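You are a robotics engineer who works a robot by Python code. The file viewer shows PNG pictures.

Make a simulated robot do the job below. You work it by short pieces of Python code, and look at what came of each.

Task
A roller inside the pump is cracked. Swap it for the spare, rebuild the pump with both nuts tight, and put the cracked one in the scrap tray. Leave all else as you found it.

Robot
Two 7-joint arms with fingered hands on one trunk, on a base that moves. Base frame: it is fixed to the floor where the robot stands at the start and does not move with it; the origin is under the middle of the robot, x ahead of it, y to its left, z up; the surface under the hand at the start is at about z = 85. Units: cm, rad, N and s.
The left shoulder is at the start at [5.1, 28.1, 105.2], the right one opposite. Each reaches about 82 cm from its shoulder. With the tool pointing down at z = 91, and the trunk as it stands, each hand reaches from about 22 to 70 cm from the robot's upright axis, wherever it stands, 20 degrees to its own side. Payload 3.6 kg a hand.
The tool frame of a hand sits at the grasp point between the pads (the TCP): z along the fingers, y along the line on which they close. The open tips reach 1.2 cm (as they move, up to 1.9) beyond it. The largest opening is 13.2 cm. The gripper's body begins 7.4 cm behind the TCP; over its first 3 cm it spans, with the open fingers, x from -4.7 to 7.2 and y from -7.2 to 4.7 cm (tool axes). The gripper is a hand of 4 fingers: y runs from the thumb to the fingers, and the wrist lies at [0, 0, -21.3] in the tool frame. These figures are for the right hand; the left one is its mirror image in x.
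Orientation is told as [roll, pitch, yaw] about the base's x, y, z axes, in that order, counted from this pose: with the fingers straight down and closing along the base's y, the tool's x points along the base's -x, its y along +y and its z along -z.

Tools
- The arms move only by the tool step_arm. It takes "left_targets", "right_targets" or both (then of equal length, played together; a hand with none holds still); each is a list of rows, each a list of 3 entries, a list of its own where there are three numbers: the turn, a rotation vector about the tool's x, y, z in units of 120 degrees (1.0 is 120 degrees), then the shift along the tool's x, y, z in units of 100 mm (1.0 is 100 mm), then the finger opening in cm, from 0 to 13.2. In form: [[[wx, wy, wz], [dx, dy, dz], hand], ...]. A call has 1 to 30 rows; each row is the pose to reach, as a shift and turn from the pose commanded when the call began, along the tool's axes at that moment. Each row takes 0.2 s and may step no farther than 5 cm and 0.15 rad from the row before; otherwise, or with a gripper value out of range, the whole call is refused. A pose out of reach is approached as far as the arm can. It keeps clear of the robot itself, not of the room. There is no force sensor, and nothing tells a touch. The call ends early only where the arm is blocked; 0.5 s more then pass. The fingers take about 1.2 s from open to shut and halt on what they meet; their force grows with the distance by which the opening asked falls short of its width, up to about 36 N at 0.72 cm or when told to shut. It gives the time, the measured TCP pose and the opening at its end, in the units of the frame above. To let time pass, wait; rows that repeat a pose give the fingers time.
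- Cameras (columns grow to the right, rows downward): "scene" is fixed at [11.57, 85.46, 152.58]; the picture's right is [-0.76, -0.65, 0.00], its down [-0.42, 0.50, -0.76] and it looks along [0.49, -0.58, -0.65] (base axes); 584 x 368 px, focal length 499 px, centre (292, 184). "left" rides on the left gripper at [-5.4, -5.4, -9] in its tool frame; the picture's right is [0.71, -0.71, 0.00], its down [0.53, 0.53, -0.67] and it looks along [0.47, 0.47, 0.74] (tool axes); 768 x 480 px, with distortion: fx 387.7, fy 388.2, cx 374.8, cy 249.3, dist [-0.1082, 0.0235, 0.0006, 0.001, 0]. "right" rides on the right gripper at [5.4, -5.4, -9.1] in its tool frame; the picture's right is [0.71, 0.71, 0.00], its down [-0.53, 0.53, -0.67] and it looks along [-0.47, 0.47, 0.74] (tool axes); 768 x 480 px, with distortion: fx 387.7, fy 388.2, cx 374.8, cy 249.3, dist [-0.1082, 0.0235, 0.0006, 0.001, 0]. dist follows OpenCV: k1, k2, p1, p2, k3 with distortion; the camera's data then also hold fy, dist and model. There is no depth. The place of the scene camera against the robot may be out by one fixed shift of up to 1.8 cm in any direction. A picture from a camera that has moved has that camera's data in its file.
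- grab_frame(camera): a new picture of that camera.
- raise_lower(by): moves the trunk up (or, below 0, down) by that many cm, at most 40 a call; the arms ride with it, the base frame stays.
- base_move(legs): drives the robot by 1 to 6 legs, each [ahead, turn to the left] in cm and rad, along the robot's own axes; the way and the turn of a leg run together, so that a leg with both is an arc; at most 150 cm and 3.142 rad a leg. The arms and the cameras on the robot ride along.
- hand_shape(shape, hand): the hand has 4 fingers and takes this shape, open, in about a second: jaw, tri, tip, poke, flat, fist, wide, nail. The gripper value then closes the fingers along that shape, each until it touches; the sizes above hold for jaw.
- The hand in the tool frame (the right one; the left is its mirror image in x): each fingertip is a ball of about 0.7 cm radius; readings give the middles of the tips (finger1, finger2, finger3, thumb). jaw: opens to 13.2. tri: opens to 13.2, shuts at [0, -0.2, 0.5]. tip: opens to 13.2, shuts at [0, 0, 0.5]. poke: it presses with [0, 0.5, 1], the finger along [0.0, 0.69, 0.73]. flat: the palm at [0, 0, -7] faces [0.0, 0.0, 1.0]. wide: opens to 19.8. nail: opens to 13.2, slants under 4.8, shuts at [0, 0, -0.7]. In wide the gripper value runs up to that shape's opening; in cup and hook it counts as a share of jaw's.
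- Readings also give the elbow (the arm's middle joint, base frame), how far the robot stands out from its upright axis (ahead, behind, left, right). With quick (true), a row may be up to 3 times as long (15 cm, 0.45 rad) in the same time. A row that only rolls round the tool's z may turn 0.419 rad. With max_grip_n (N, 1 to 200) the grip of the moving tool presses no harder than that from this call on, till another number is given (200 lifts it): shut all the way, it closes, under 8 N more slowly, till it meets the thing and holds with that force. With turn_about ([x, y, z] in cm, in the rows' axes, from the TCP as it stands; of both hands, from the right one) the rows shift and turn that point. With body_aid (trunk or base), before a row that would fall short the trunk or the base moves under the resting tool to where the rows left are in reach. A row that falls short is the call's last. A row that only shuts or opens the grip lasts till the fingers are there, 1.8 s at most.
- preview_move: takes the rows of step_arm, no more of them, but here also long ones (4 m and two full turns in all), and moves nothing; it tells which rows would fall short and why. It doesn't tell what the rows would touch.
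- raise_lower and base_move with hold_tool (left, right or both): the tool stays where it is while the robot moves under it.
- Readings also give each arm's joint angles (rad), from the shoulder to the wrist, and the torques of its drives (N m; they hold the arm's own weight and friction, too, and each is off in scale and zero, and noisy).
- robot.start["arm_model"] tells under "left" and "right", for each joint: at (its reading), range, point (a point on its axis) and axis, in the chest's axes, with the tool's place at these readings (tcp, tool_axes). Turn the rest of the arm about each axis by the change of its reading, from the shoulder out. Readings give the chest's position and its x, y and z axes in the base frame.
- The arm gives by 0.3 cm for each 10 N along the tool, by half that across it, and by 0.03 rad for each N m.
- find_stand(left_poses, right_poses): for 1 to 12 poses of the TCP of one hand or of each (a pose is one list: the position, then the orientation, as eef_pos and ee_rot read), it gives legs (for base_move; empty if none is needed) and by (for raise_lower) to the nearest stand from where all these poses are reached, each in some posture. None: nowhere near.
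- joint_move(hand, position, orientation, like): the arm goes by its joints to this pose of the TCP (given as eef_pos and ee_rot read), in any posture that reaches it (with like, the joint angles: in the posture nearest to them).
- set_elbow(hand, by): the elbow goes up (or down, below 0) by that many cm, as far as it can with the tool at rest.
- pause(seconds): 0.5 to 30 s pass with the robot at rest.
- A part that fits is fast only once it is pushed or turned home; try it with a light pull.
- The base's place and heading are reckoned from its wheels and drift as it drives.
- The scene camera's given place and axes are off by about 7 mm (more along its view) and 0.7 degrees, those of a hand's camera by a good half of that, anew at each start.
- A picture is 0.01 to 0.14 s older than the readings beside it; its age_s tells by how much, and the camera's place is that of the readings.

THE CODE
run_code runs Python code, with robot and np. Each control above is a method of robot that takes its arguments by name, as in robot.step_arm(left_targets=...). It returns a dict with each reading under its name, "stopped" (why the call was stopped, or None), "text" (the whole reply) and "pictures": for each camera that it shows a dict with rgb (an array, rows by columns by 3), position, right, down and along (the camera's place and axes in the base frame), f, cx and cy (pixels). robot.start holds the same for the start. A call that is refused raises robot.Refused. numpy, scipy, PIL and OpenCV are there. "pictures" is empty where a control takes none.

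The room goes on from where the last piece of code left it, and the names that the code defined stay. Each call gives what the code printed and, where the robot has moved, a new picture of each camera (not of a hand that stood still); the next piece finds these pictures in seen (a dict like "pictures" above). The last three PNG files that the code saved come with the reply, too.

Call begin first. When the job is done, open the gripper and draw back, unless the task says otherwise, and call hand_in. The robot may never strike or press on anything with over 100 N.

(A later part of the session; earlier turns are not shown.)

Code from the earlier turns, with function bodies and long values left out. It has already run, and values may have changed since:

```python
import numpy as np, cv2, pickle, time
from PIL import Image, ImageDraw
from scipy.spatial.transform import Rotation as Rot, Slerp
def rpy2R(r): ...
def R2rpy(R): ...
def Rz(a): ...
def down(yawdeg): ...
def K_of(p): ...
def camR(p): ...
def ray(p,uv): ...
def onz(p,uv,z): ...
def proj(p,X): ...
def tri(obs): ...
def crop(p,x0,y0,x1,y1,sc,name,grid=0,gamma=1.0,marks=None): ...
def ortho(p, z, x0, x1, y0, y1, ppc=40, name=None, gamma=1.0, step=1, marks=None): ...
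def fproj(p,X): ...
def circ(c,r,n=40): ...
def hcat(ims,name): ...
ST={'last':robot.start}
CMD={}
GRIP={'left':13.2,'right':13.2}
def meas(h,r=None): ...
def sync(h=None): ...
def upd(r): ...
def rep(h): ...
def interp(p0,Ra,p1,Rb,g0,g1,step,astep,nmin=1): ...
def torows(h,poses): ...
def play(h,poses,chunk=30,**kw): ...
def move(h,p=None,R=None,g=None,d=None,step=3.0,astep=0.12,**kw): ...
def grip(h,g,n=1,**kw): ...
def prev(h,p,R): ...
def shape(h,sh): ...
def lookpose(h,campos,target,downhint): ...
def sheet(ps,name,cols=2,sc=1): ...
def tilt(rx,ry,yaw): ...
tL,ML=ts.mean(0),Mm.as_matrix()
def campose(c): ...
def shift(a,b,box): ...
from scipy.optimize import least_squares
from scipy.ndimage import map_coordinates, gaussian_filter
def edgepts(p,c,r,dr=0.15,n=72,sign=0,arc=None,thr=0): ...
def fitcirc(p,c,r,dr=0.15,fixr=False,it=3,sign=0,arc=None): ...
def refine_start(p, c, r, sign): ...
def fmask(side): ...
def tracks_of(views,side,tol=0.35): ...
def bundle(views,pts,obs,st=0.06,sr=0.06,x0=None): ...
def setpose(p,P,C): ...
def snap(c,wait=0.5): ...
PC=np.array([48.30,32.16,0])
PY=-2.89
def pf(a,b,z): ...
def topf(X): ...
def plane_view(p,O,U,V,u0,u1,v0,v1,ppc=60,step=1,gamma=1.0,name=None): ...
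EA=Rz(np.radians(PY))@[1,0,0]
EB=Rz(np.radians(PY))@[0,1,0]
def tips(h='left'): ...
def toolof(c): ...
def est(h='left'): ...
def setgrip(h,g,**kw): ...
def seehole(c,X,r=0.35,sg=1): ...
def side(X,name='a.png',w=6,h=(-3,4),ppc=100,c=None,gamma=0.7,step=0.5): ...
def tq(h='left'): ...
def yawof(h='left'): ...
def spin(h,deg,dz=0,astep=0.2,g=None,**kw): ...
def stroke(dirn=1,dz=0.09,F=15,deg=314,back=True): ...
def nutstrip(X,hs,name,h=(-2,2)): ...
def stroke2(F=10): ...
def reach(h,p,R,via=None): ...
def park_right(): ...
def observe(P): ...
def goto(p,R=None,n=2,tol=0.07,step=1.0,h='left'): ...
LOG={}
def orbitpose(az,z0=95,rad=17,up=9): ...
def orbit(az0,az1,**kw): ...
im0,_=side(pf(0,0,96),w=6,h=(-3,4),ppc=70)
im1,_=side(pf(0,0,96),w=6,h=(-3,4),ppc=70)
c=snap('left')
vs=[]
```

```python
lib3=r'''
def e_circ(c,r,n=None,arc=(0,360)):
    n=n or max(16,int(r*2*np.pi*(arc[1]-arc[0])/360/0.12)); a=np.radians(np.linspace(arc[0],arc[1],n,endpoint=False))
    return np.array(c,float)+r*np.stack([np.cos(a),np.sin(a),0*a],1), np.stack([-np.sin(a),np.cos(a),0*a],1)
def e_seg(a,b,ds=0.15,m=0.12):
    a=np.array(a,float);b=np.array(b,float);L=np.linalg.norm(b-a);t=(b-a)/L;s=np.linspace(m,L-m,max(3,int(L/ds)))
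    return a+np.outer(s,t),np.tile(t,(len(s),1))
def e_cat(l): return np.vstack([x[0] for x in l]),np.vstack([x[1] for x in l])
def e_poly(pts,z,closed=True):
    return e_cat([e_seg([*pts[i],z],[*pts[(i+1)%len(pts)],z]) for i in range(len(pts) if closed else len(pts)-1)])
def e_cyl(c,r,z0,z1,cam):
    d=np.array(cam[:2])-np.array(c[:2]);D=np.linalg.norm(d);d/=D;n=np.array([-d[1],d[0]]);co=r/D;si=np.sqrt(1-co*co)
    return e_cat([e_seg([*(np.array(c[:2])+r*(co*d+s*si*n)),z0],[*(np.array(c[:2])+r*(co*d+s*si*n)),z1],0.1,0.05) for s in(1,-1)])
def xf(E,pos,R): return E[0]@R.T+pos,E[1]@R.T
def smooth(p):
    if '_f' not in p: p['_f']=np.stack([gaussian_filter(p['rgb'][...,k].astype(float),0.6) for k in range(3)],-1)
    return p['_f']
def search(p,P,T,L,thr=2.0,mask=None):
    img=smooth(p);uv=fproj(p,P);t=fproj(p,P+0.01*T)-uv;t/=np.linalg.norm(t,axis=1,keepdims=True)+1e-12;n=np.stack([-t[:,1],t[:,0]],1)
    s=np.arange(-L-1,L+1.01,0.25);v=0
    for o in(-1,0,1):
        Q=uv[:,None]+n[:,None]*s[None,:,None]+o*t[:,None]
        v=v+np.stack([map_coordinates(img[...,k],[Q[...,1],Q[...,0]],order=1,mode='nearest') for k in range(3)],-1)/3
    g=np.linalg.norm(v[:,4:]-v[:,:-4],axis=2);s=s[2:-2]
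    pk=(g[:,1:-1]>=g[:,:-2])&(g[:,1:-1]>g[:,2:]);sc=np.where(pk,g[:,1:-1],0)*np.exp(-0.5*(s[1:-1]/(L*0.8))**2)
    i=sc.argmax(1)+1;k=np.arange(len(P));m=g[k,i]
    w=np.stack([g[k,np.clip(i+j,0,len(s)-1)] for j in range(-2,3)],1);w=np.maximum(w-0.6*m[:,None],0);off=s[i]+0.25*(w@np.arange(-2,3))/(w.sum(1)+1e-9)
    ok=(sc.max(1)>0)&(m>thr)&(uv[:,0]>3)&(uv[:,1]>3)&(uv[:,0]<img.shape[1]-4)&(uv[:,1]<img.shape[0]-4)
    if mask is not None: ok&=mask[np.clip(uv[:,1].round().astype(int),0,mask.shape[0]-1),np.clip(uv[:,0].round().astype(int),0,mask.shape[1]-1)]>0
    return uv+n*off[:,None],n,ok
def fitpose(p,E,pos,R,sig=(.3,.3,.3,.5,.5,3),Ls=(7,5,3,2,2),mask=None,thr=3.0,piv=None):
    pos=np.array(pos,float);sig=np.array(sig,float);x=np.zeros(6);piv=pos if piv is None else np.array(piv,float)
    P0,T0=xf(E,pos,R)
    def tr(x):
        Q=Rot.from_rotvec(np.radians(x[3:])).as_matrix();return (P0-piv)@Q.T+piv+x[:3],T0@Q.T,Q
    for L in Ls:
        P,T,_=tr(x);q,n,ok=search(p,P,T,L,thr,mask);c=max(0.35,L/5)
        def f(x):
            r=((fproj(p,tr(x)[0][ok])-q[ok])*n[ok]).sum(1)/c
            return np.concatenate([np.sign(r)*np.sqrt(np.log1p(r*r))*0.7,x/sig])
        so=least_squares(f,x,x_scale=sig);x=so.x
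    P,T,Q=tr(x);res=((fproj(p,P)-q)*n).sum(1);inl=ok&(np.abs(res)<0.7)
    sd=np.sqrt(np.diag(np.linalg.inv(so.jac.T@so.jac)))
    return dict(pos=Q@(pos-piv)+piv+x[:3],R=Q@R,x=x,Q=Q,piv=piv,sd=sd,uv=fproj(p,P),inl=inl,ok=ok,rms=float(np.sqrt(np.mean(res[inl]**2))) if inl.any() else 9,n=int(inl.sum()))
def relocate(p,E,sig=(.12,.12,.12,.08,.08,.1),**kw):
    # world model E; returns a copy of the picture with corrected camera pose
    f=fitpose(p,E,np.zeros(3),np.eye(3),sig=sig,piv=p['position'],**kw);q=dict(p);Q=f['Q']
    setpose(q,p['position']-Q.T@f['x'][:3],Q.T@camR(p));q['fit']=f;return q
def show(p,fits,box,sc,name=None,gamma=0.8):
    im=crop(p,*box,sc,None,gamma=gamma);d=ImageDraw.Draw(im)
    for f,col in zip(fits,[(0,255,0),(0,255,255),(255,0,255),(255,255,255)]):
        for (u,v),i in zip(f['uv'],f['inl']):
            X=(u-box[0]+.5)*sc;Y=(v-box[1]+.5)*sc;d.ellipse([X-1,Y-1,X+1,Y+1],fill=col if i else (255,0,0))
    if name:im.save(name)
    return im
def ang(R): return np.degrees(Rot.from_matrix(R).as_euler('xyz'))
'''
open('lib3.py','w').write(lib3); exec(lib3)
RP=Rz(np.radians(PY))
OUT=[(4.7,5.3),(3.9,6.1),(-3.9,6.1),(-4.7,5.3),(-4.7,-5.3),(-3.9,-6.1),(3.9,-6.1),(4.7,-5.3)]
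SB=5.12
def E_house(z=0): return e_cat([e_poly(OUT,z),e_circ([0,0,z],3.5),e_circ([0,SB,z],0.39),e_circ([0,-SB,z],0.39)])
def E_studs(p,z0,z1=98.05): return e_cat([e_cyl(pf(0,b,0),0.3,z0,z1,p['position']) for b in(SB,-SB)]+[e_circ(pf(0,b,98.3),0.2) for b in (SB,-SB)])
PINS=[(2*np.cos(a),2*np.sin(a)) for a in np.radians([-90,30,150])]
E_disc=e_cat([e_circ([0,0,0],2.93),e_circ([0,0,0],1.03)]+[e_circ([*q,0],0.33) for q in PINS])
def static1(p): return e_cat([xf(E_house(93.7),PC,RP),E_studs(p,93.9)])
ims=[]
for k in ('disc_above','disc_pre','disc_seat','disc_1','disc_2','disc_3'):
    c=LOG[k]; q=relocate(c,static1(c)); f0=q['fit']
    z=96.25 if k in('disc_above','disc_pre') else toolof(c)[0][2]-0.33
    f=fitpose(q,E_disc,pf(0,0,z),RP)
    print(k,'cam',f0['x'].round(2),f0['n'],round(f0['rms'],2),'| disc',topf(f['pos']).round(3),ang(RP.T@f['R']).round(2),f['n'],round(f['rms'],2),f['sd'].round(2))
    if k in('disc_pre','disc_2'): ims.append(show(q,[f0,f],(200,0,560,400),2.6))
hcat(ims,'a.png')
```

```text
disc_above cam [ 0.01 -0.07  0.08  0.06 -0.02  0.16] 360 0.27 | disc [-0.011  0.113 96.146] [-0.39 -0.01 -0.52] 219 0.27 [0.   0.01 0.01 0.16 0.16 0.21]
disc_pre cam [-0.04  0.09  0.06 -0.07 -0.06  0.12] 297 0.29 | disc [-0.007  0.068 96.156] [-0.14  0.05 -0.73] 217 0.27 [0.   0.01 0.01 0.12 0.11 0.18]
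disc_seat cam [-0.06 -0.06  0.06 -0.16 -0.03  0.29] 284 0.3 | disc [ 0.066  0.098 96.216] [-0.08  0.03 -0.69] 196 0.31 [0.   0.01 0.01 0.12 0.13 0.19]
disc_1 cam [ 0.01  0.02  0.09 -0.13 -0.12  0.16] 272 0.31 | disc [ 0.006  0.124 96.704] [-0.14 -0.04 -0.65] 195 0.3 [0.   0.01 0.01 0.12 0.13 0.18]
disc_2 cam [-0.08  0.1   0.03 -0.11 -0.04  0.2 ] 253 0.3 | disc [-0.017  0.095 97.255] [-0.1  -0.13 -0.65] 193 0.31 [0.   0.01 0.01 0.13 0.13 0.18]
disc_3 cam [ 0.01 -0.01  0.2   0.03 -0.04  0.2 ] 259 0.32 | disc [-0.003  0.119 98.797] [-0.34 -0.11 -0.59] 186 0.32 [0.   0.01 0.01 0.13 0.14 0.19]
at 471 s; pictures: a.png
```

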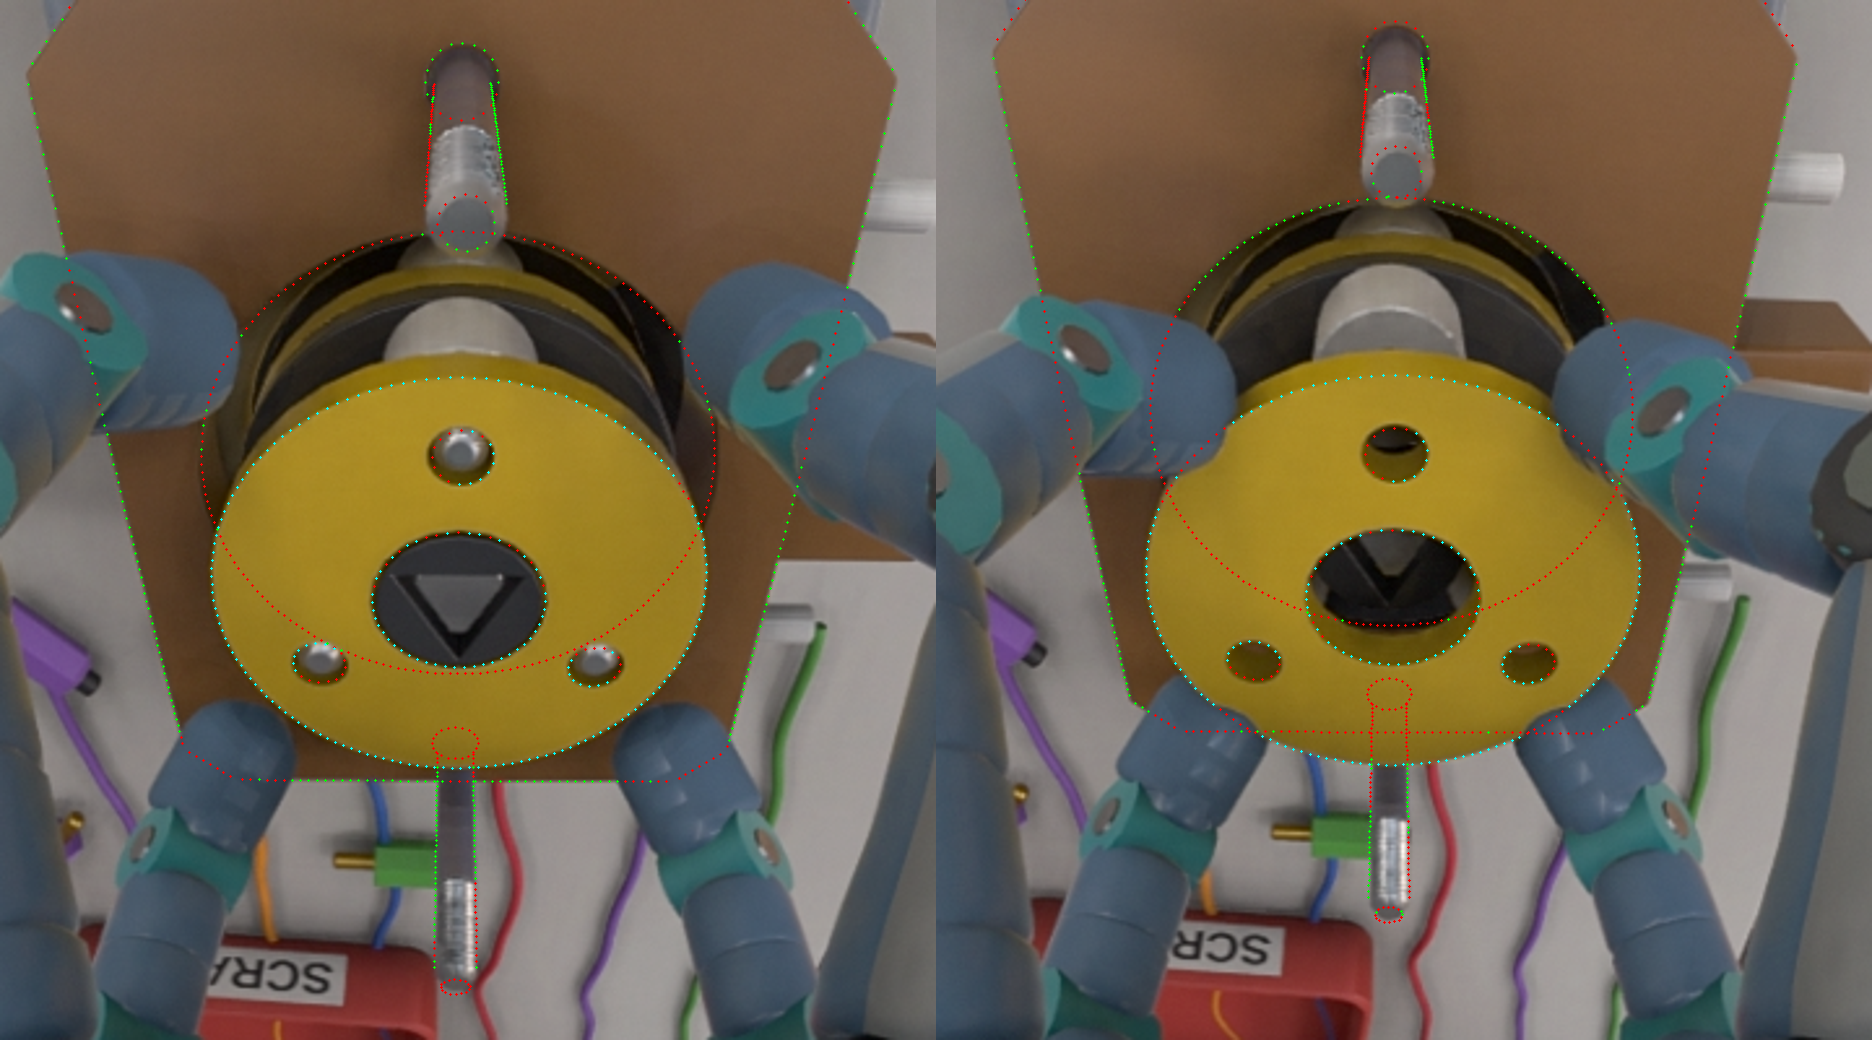

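```python
def inhand_meas(E,off,static,zguess=None,**kw):
    c=snap('left'); q=relocate(c,static(c)); tp,tR=toolof(c)
    Rg=tR@off[1]; f=fitpose(q,E,tp+tR@off[0]-q['fit']['x'][:3],Rg,**kw)
    return c,q,f
def offset_of(c,E,pos,R,**kw):
    f=fitpose(c,E,pos,R,**kw); tp,tR=toolof(c); return (tR.T@(f['pos']-tp),tR.T@f['R']),f
def servo(E,off,static,target,yaw_t,n=4,tol=0.025,gain=0.9,Rref=None,ztol=0.15,**kw):
    Rref=RP if Rref is None else Rref
    for k in range(n+1):
        c,q,f=inhand_meas(E,off,static,**kw); a=topf(f['pos']); an=ang(Rref.T@f['R'])
        e=np.array(target)-a; ey=yaw_t-an[2]
        print('  part',a.round(3),an.round(2),'n',f['n'],q['fit']['n'],'cam',q['fit']['x'].round(2),'cmd',CMD['left'][0].round(2))
        if (np.abs(e[:2]).max()<tol and abs(ey)<0.35 and abs(e[2])<ztol) or k==n: break
        e=np.clip(e,-0.6,0.6)
        if abs(e[2])<ztol:e[2]=0
        Q=Rz(np.radians(np.clip(ey,-4,4)*gain if abs(ey)>0.2 else 0)); p0,R0_=CMD['left']; piv=f['pos']
        move('left',piv+Q@(p0-piv)+RP@e*gain,Q@R0_,step=0.3)
    return c,q,f
OFFD,f=offset_of(LOG['disc_2'],E_disc,pf(0,0,97.3),RP); print(OFFD[0],ang(down(PY-45)@OFFD[1]))
move('left',[48.48,32.25,99.5],step=1); move('left',[48.48,32.25,97.5],step=0.5)
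c,q,f=servo(E_disc,OFFD,static1,[-0.01,0.09,97.15],-0.6)
show(q,[q['fit'],f],(200,0,560,400),2.6,'a.png'); side(pf(0,0,96),w=6,h=(-3,4),ppc=90,name='b.png')
```

```text
[-0.031 -0.006  0.337] [ 0.    -0.176 -3.698]
  part [ 0.054  0.037 97.479] [ 0.22  0.48 -0.85] n 191 262 cam [ 0.03 -0.04  0.07 -0.11 -0.06  0.21] cmd [48.48 32.25 97.5 ]
  part [ 0.03   0.073 96.994] [ 0.24  0.35 -0.8 ] n 198 262 cam [-0.01  0.    0.09 -0.09 -0.12  0.14] cmd [48.42 32.3  97.2 ]
  part [-0.021  0.083 97.204] [ 0.49  0.06 -0.75] n 195 250 cam [-0.    0.01  0.04 -0.12 -0.11  0.17] cmd [48.39 32.32 97.34]
at 476 s; pictures: scene, left, a.png, b.png
```

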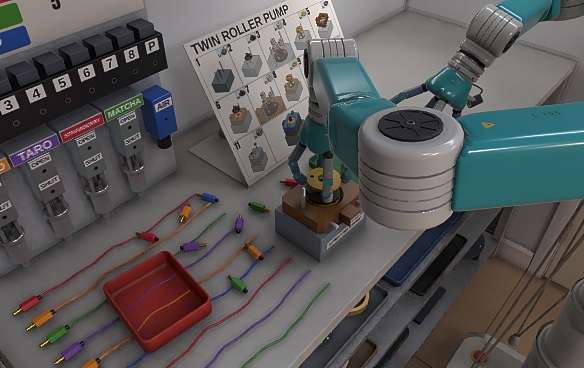

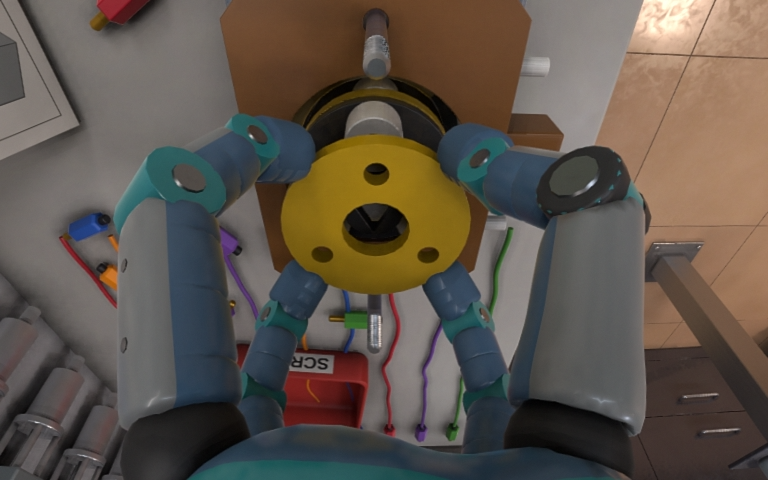

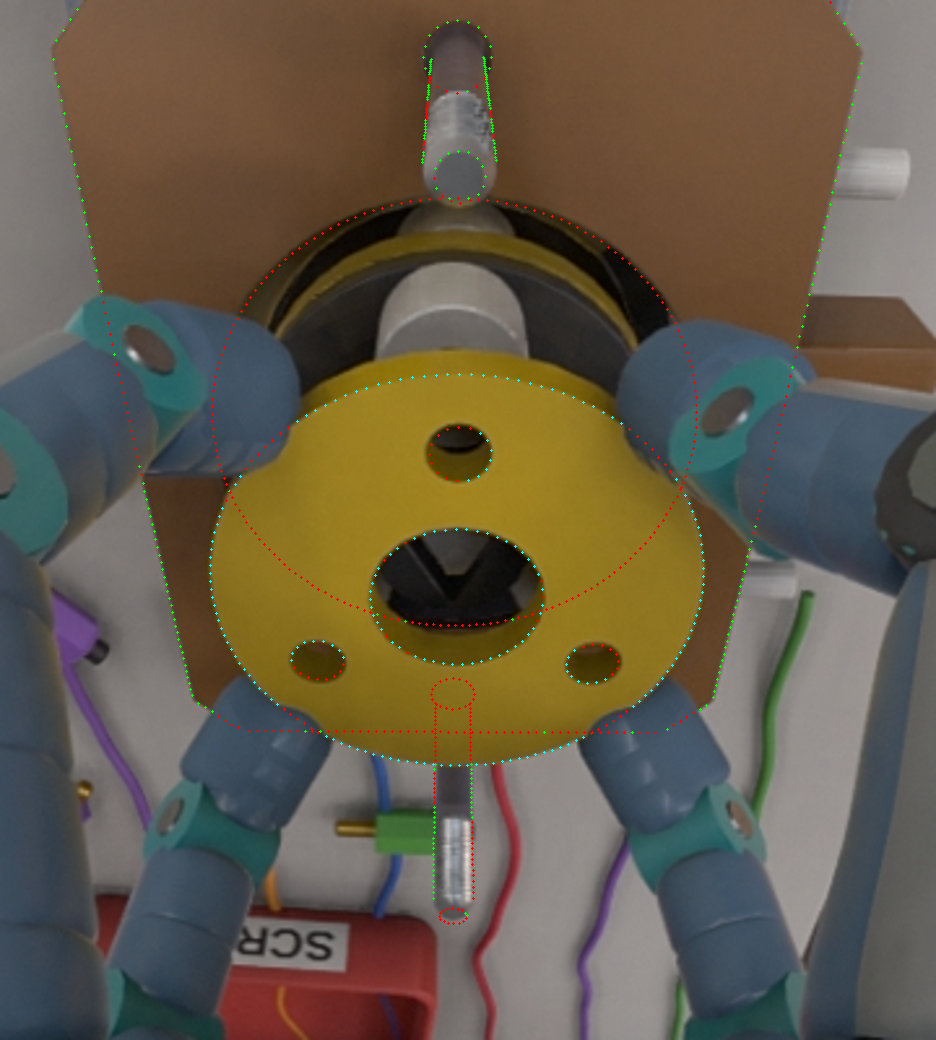

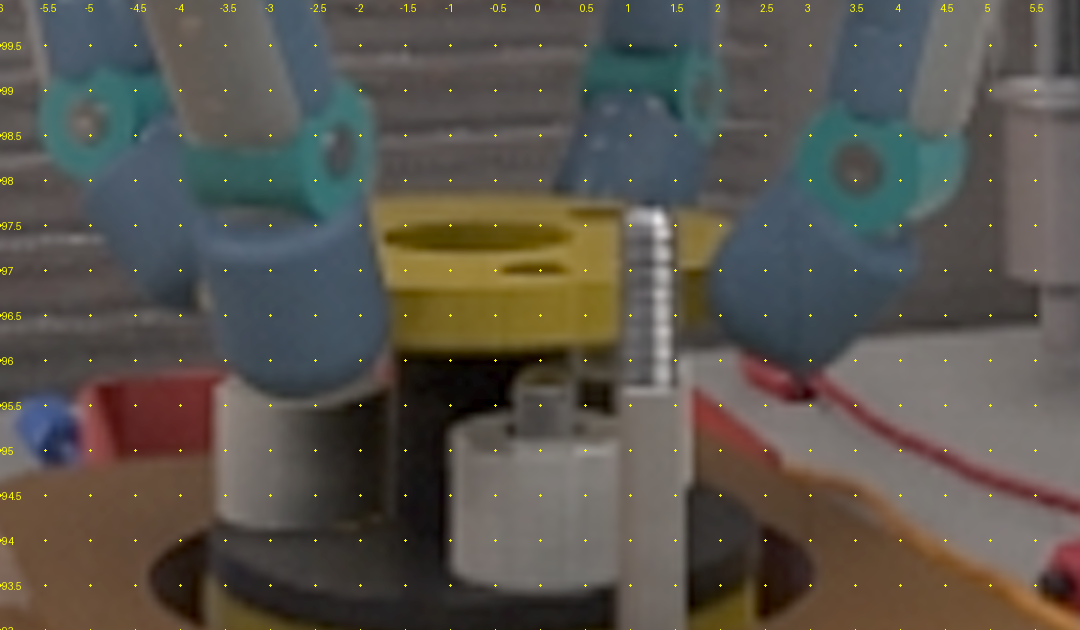

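```python
def descend(E,off,static,target,zend,dz=0.25,nmax=8,corr=0.5,Rref=None,**kw):
    Rref=RP if Rref is None else Rref
    c,q,f=inhand_meas(E,off,static,**kw); a=topf(f['pos']); z0=a[2]; c0=CMD['left'][0][2]
    for k in range(nmax):
        d=min(dz,a[2]-zend)
        if d<0.04: break
        e=np.clip(np.array([target[0]-a[0],target[1]-a[1],0]),-.1,.1)*corr
        move('left',d=RP@e+[0,0,-d],step=0.15)
        c,q,f=inhand_meas(E,off,static,**kw); a=topf(f['pos']); lag=(a[2]-z0)-(CMD['left'][0][2]-c0)
        print('  part',a.round(3),ang(Rref.T@f['R']).round(2),'n',f['n'],q['fit']['n'],'lag %.2f'%lag,tq()[:3])
        if lag>0.35: print('  lagging, stop'); break
    return c,q,f
c,q,f=descend(E_disc,OFFD,static1,[-0.01,0.09],96.22)
side(pf(0,0,96),w=6,h=(-3,4),ppc=90,name='b.png')
```

```text
part [ 0.015  0.244 96.956] [ 0.37 -0.02 -0.77] n 196 267 lag 0.01 [12.85  6.02  6.26]
  part [-0.033  0.104 96.607] [ 0.41  0.02 -0.76] n 197 275 lag -0.09 [12.84  5.78  6.38]
  part [-0.076  0.121 96.414] [ 0.41 -0.02 -0.8 ] n 196 286 lag -0.03 [12.86  5.93  6.06]
  part [ 0.004  0.059 96.261] [ 0.35  0.35 -0.94] n 191 319 lag 0.01 [13.1   5.95  6.2 ]
  part [ 0.01   0.067 96.269] [0.33 0.3  0.32] n 187 317 lag 0.06 [12.73  5.94  6.21]
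  part [-0.044  0.086 96.173] [ 0.34  0.25 -0.88] n 191 297 lag 0.01 [13.14  6.08  5.92]
at 485 s; pictures: scene, left, b.png
```

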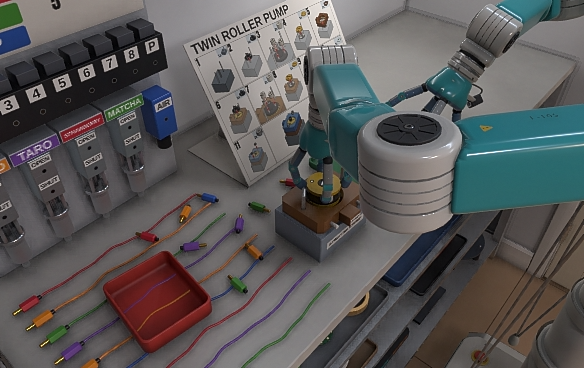

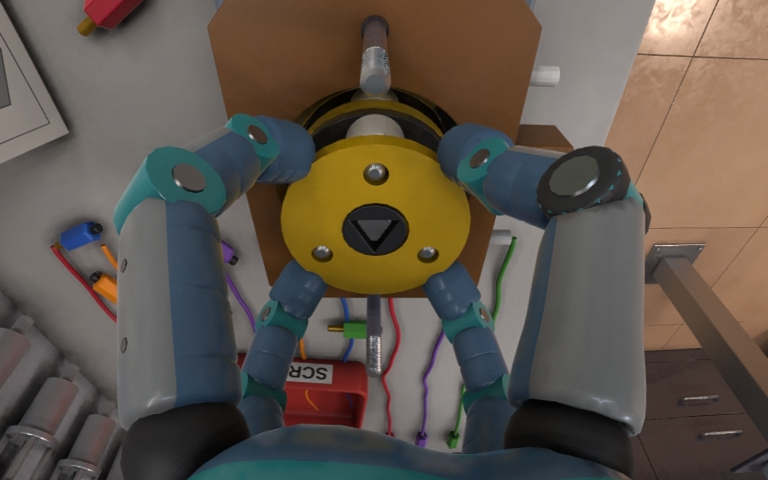

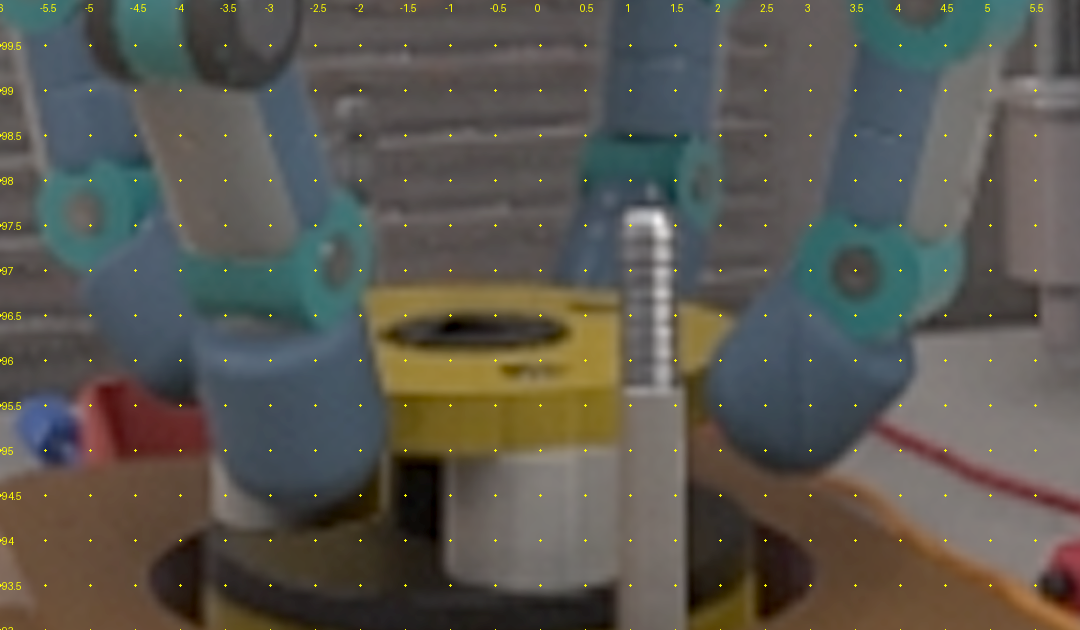

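```python
grip('left',7.4); c=snap('left'); q=relocate(c,static1(c)); f=fitpose(q,E_disc,pf(0,0,96.2),RP); print(topf(f['pos']),ang(RP.T@f['R']))
move('left',d=[0,0,3],step=1); move('left',pf(-1.55,0,103),down(PY)); shape('left','wide'); GRIP['left']=19.8; setgrip('left',15.2)
HG2=pf(-1.75,0,93.3)
c=goto(HG2+[0,0,3.5],down(PY)); c=goto(HG2+[0,0,1.2],n=1); LOG['brown_above']=c
cr=snap('right',0); crop(cr['rgb'][::-1,::-1],200,120,560,360,4,'a.png',gamma=0.7)
```

```text
[-0.042  0.084 96.15 ] [-0.037  0.094 -0.797]
goto err [-0.09 -0.01  0.02] rot [-0.12  0.04  0.06]
goto err [0.11 0.06 0.  ] rot [-0.08  0.03  0.06]
at 500 s; pictures: scene, left, a.png
```

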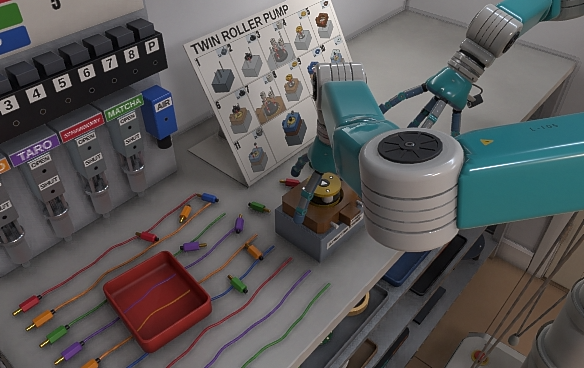

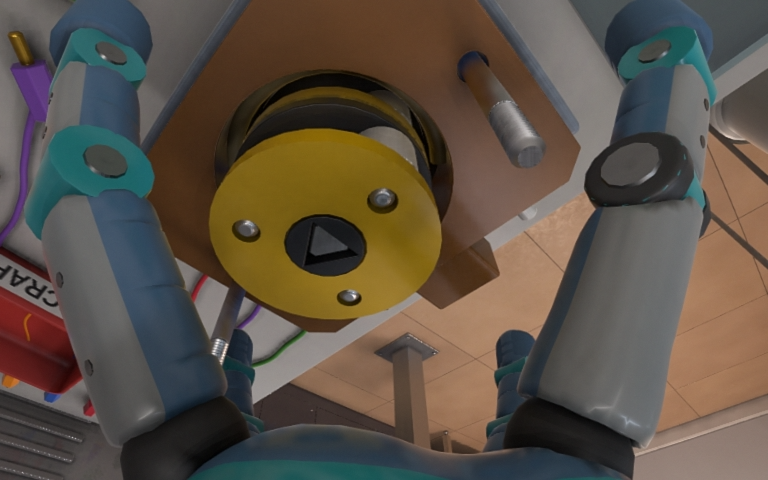

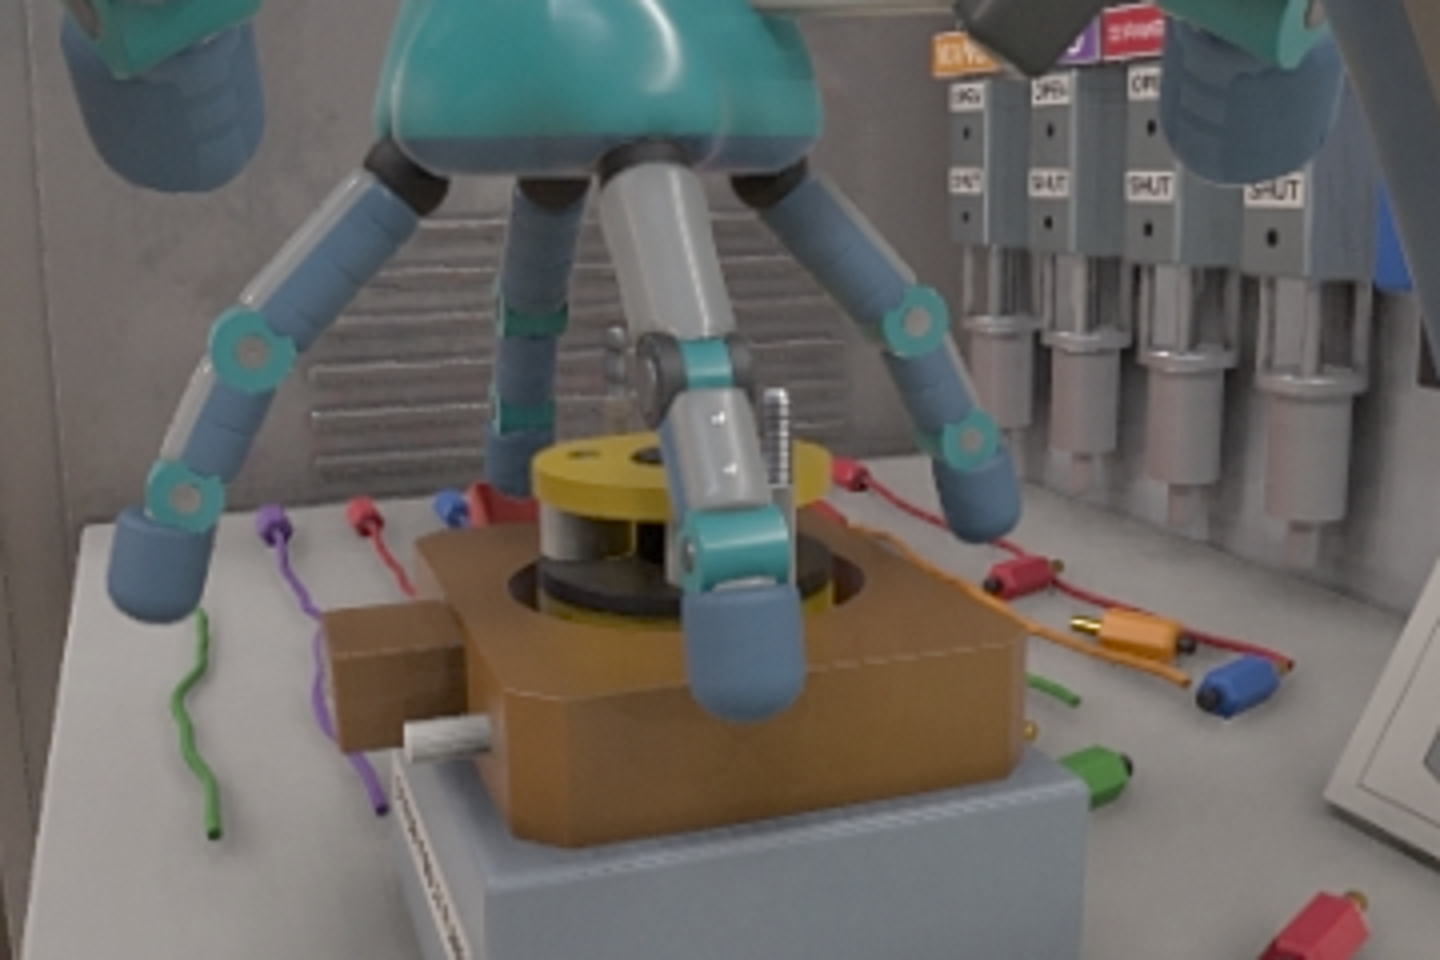

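```python
c=goto(pf(-1.7,0,93.15),n=1); LOG['brown_pre']=c
grip('left',0,max_grip_n=15); LOG['brown_seat']=snap('left'); rep('left'); print(tips(),tq()); r0=snap('right',0)
move('left',d=[0,0,0.9],step=0.2); LOG['brown_1']=snap('left'); rep('left'); print(tq()); r1=snap('right',0)
sheet([LOG['brown_seat'],LOG['brown_1']],'b.png')
hcat([crop(c['rgb'][::-1,::-1],240,190,480,350,3.5,None,gamma=0.7) for c in (r0,r1)],'a.png')
```

```text
goto err [-0.02  0.02 -0.01] rot [-0.07  0.06  0.13]
left t 504.3 pos [46.6, 32.19, 93.2] rpy [ 0.   0.2 -2.8] w 11.99 q [1.044, 1.096, -1.187, 1.696, -1.728, 1.379, -0.812] | cmd [46.84 32.34 92.87]
[[-6.83  0.09  0.64]
 [ 0.06  6.64  0.62]
 [ 6.01  0.01  0.51]
 [ 0.07 -6.63  0.66]] [12.35  6.07  5.66  0.3   0.08  0.16  0.05]
left t 506.3 pos [46.63, 32.37, 93.97] rpy [ 0.   0.2 -2.8] w 11.9 q [1.056, 1.103, -1.18, 1.698, -1.714, 1.393, -0.813] | cmd [46.84 32.34 93.77]
[13.41  5.97  6.9   0.69  0.    0.02  0.09]
at 506 s; pictures: scene, left, b.png, a.png
```

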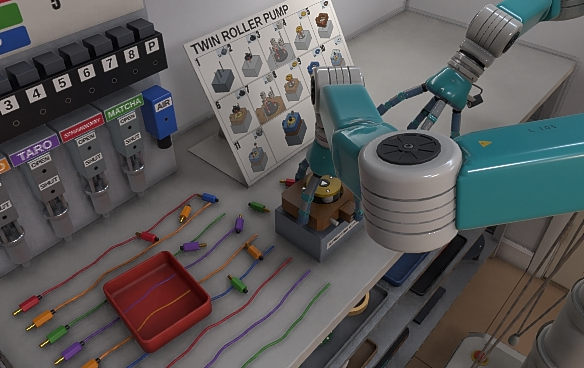

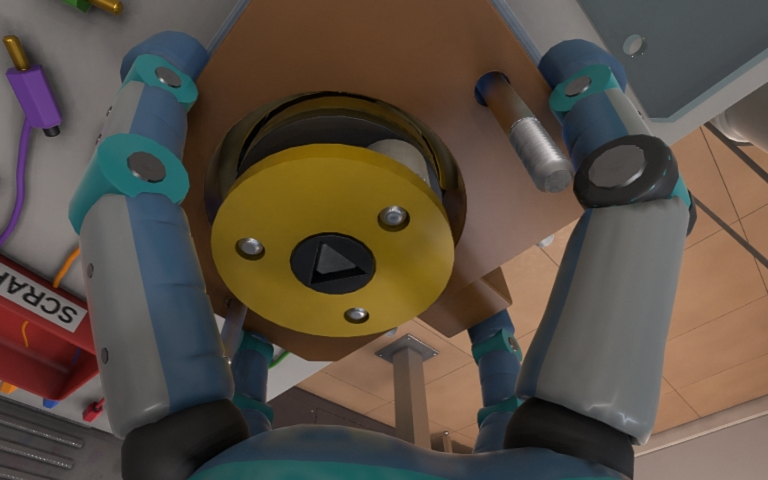

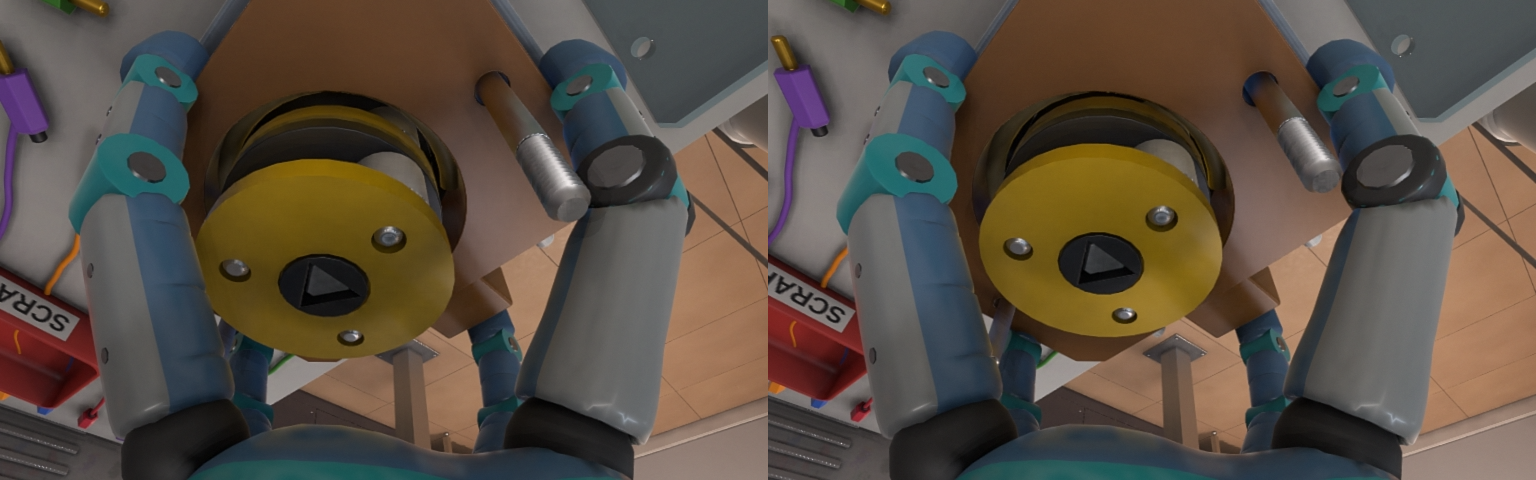

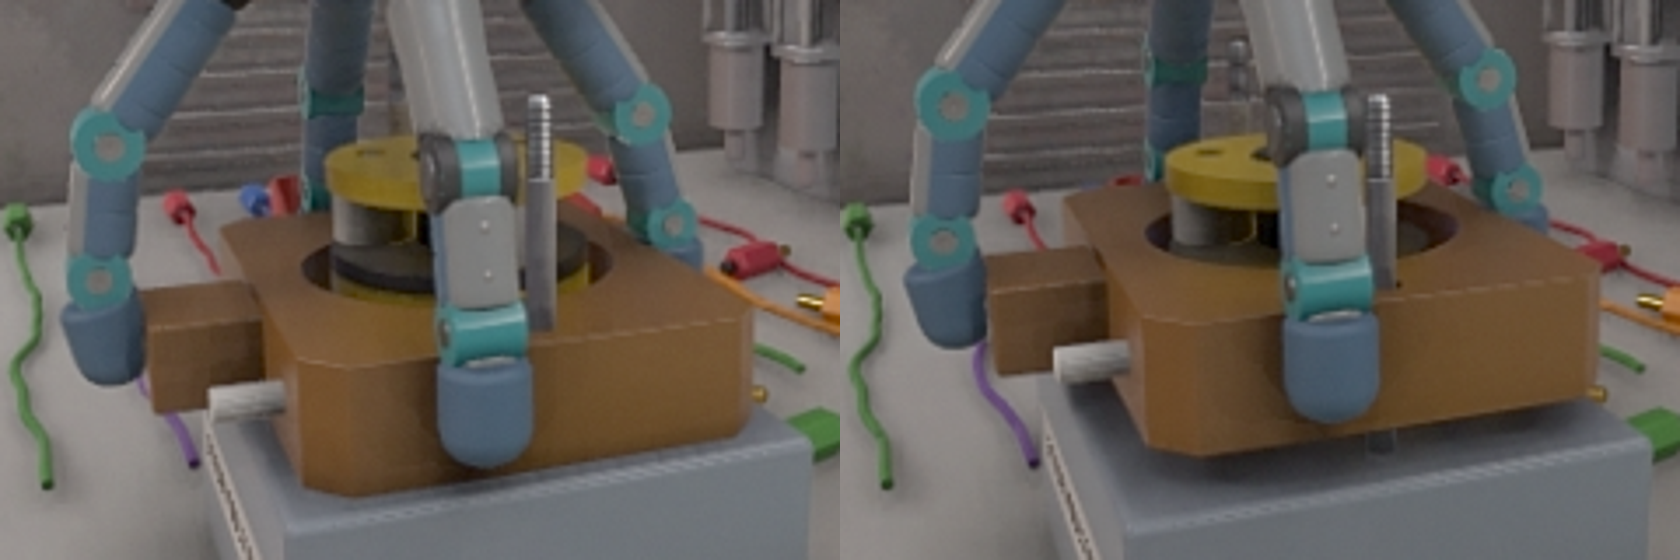

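```python
rs=[]
for k in range(4):
    move('left',d=[0,0,0.9],step=0.25); c=snap('left'); LOG['brown_%d'%(k+2)]=c; rs.append(snap('right',0))
    f=fitpose(c,E_disc,pf(-0.04,0.05,96.2),RP); print(topf(f['pos']).round(2),ang(RP.T@f['R']).round(1),f['n'],ST['last']['left_eef_pos'],tq()[:3])
    if f['pos'][2]>96.5 or f['n']<90: break
sheet([crop(c['rgb'][::-1,::-1],240,170,480,330,3,None,gamma=0.7) for c in rs],'a.png')
```

```text
[-0.21  0.07 96.17] [-0.1 -0.1 -0.7] 205 [46.64, 32.23, 94.9] [13.14  6.29  6.57]
[-0.09  0.03 96.17] [-0.2 -0.1 -0.6] 206 [46.59, 32.33, 95.81] [13.12  6.11  6.69]
[ 0.09  0.18 96.2 ] [-0.3  0.1  0.7] 200 [46.52, 32.32, 96.75] [13.16  6.79  6.89]
[-0.11  0.15 96.3 ] [ 0.1  0.  -0.8] 187 [46.56, 32.28, 97.58] [13.29  7.02  7.02]
at 514 s; pictures: scene, left, a.png
```

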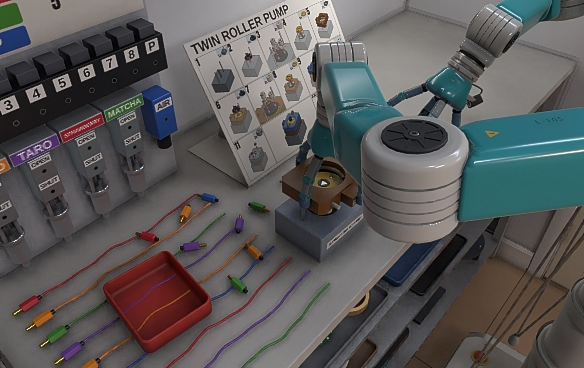

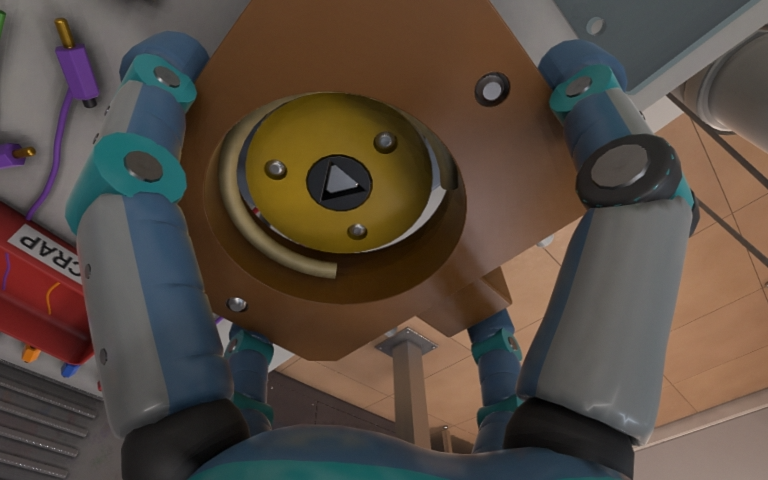

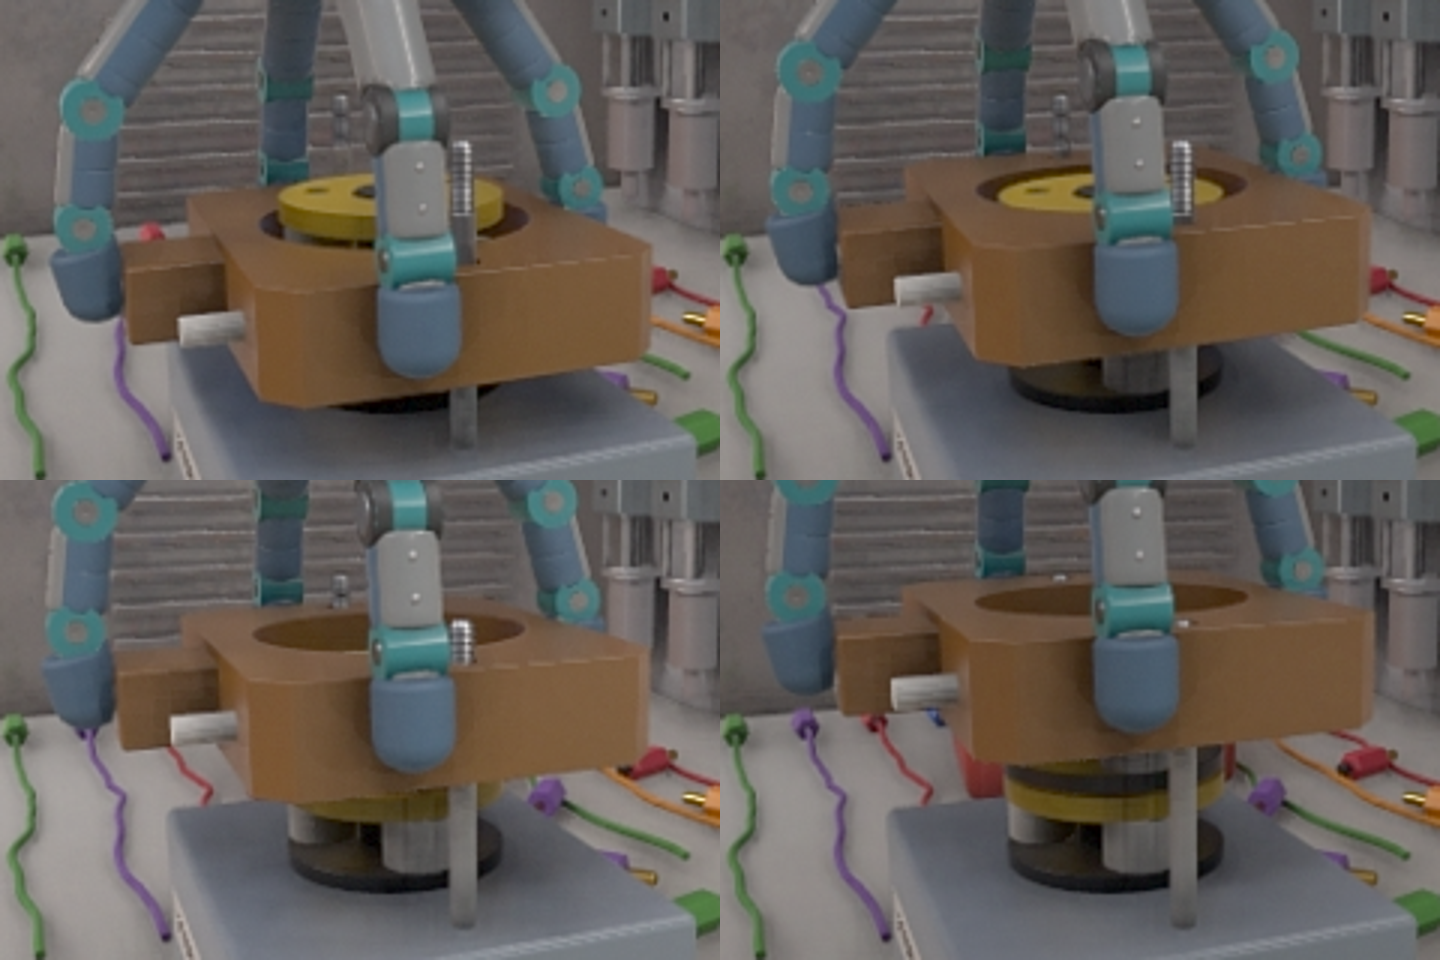

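```python
move('left',d=[0,0,2.0],step=0.3); LOG['brown_7']=snap('left'); rep('left'); LOG['brown_7r']=snap('right',0)
move('left',d=[0,0,1.4],step=0.3); LOG['brown_8']=snap('left'); rep('left'); LOG['brown_8r']=snap('right',0); BROWN8=CMD['left']
move('left',d=[0,0,2.5],step=1); r3=snap('right'); park_right()
move('left',[38.45,17.4,103],down(0)); move('left',[38.45,17.4,91],step=2); p,R,c=est(); print(p)
sheet([LOG['brown_7'],LOG['brown_8']],'b.png'); crop(r3['rgb'][::-1,::-1],270,180,460,340,6,'a.png',gamma=0.7)
```

```text
left t 515.9 pos [46.66, 32.37, 99.72] rpy [ 0.   0.2 -2.8] w 11.85 q [1.133, 1.157, -1.129, 1.751, -1.63, 1.491, -0.801] | cmd [46.84 32.34 99.37]
left t 517.9 pos [46.74, 32.26, 101.14] rpy [ 0.   0.2 -2.8] w 11.85 q [1.154, 1.166, -1.117, 1.749, -1.609, 1.515, -0.805] | cmd [ 46.84  32.34 100.77]
[38.404 17.214 91.207]
at 528 s; pictures: scene, right, left, b.png, a.png
```

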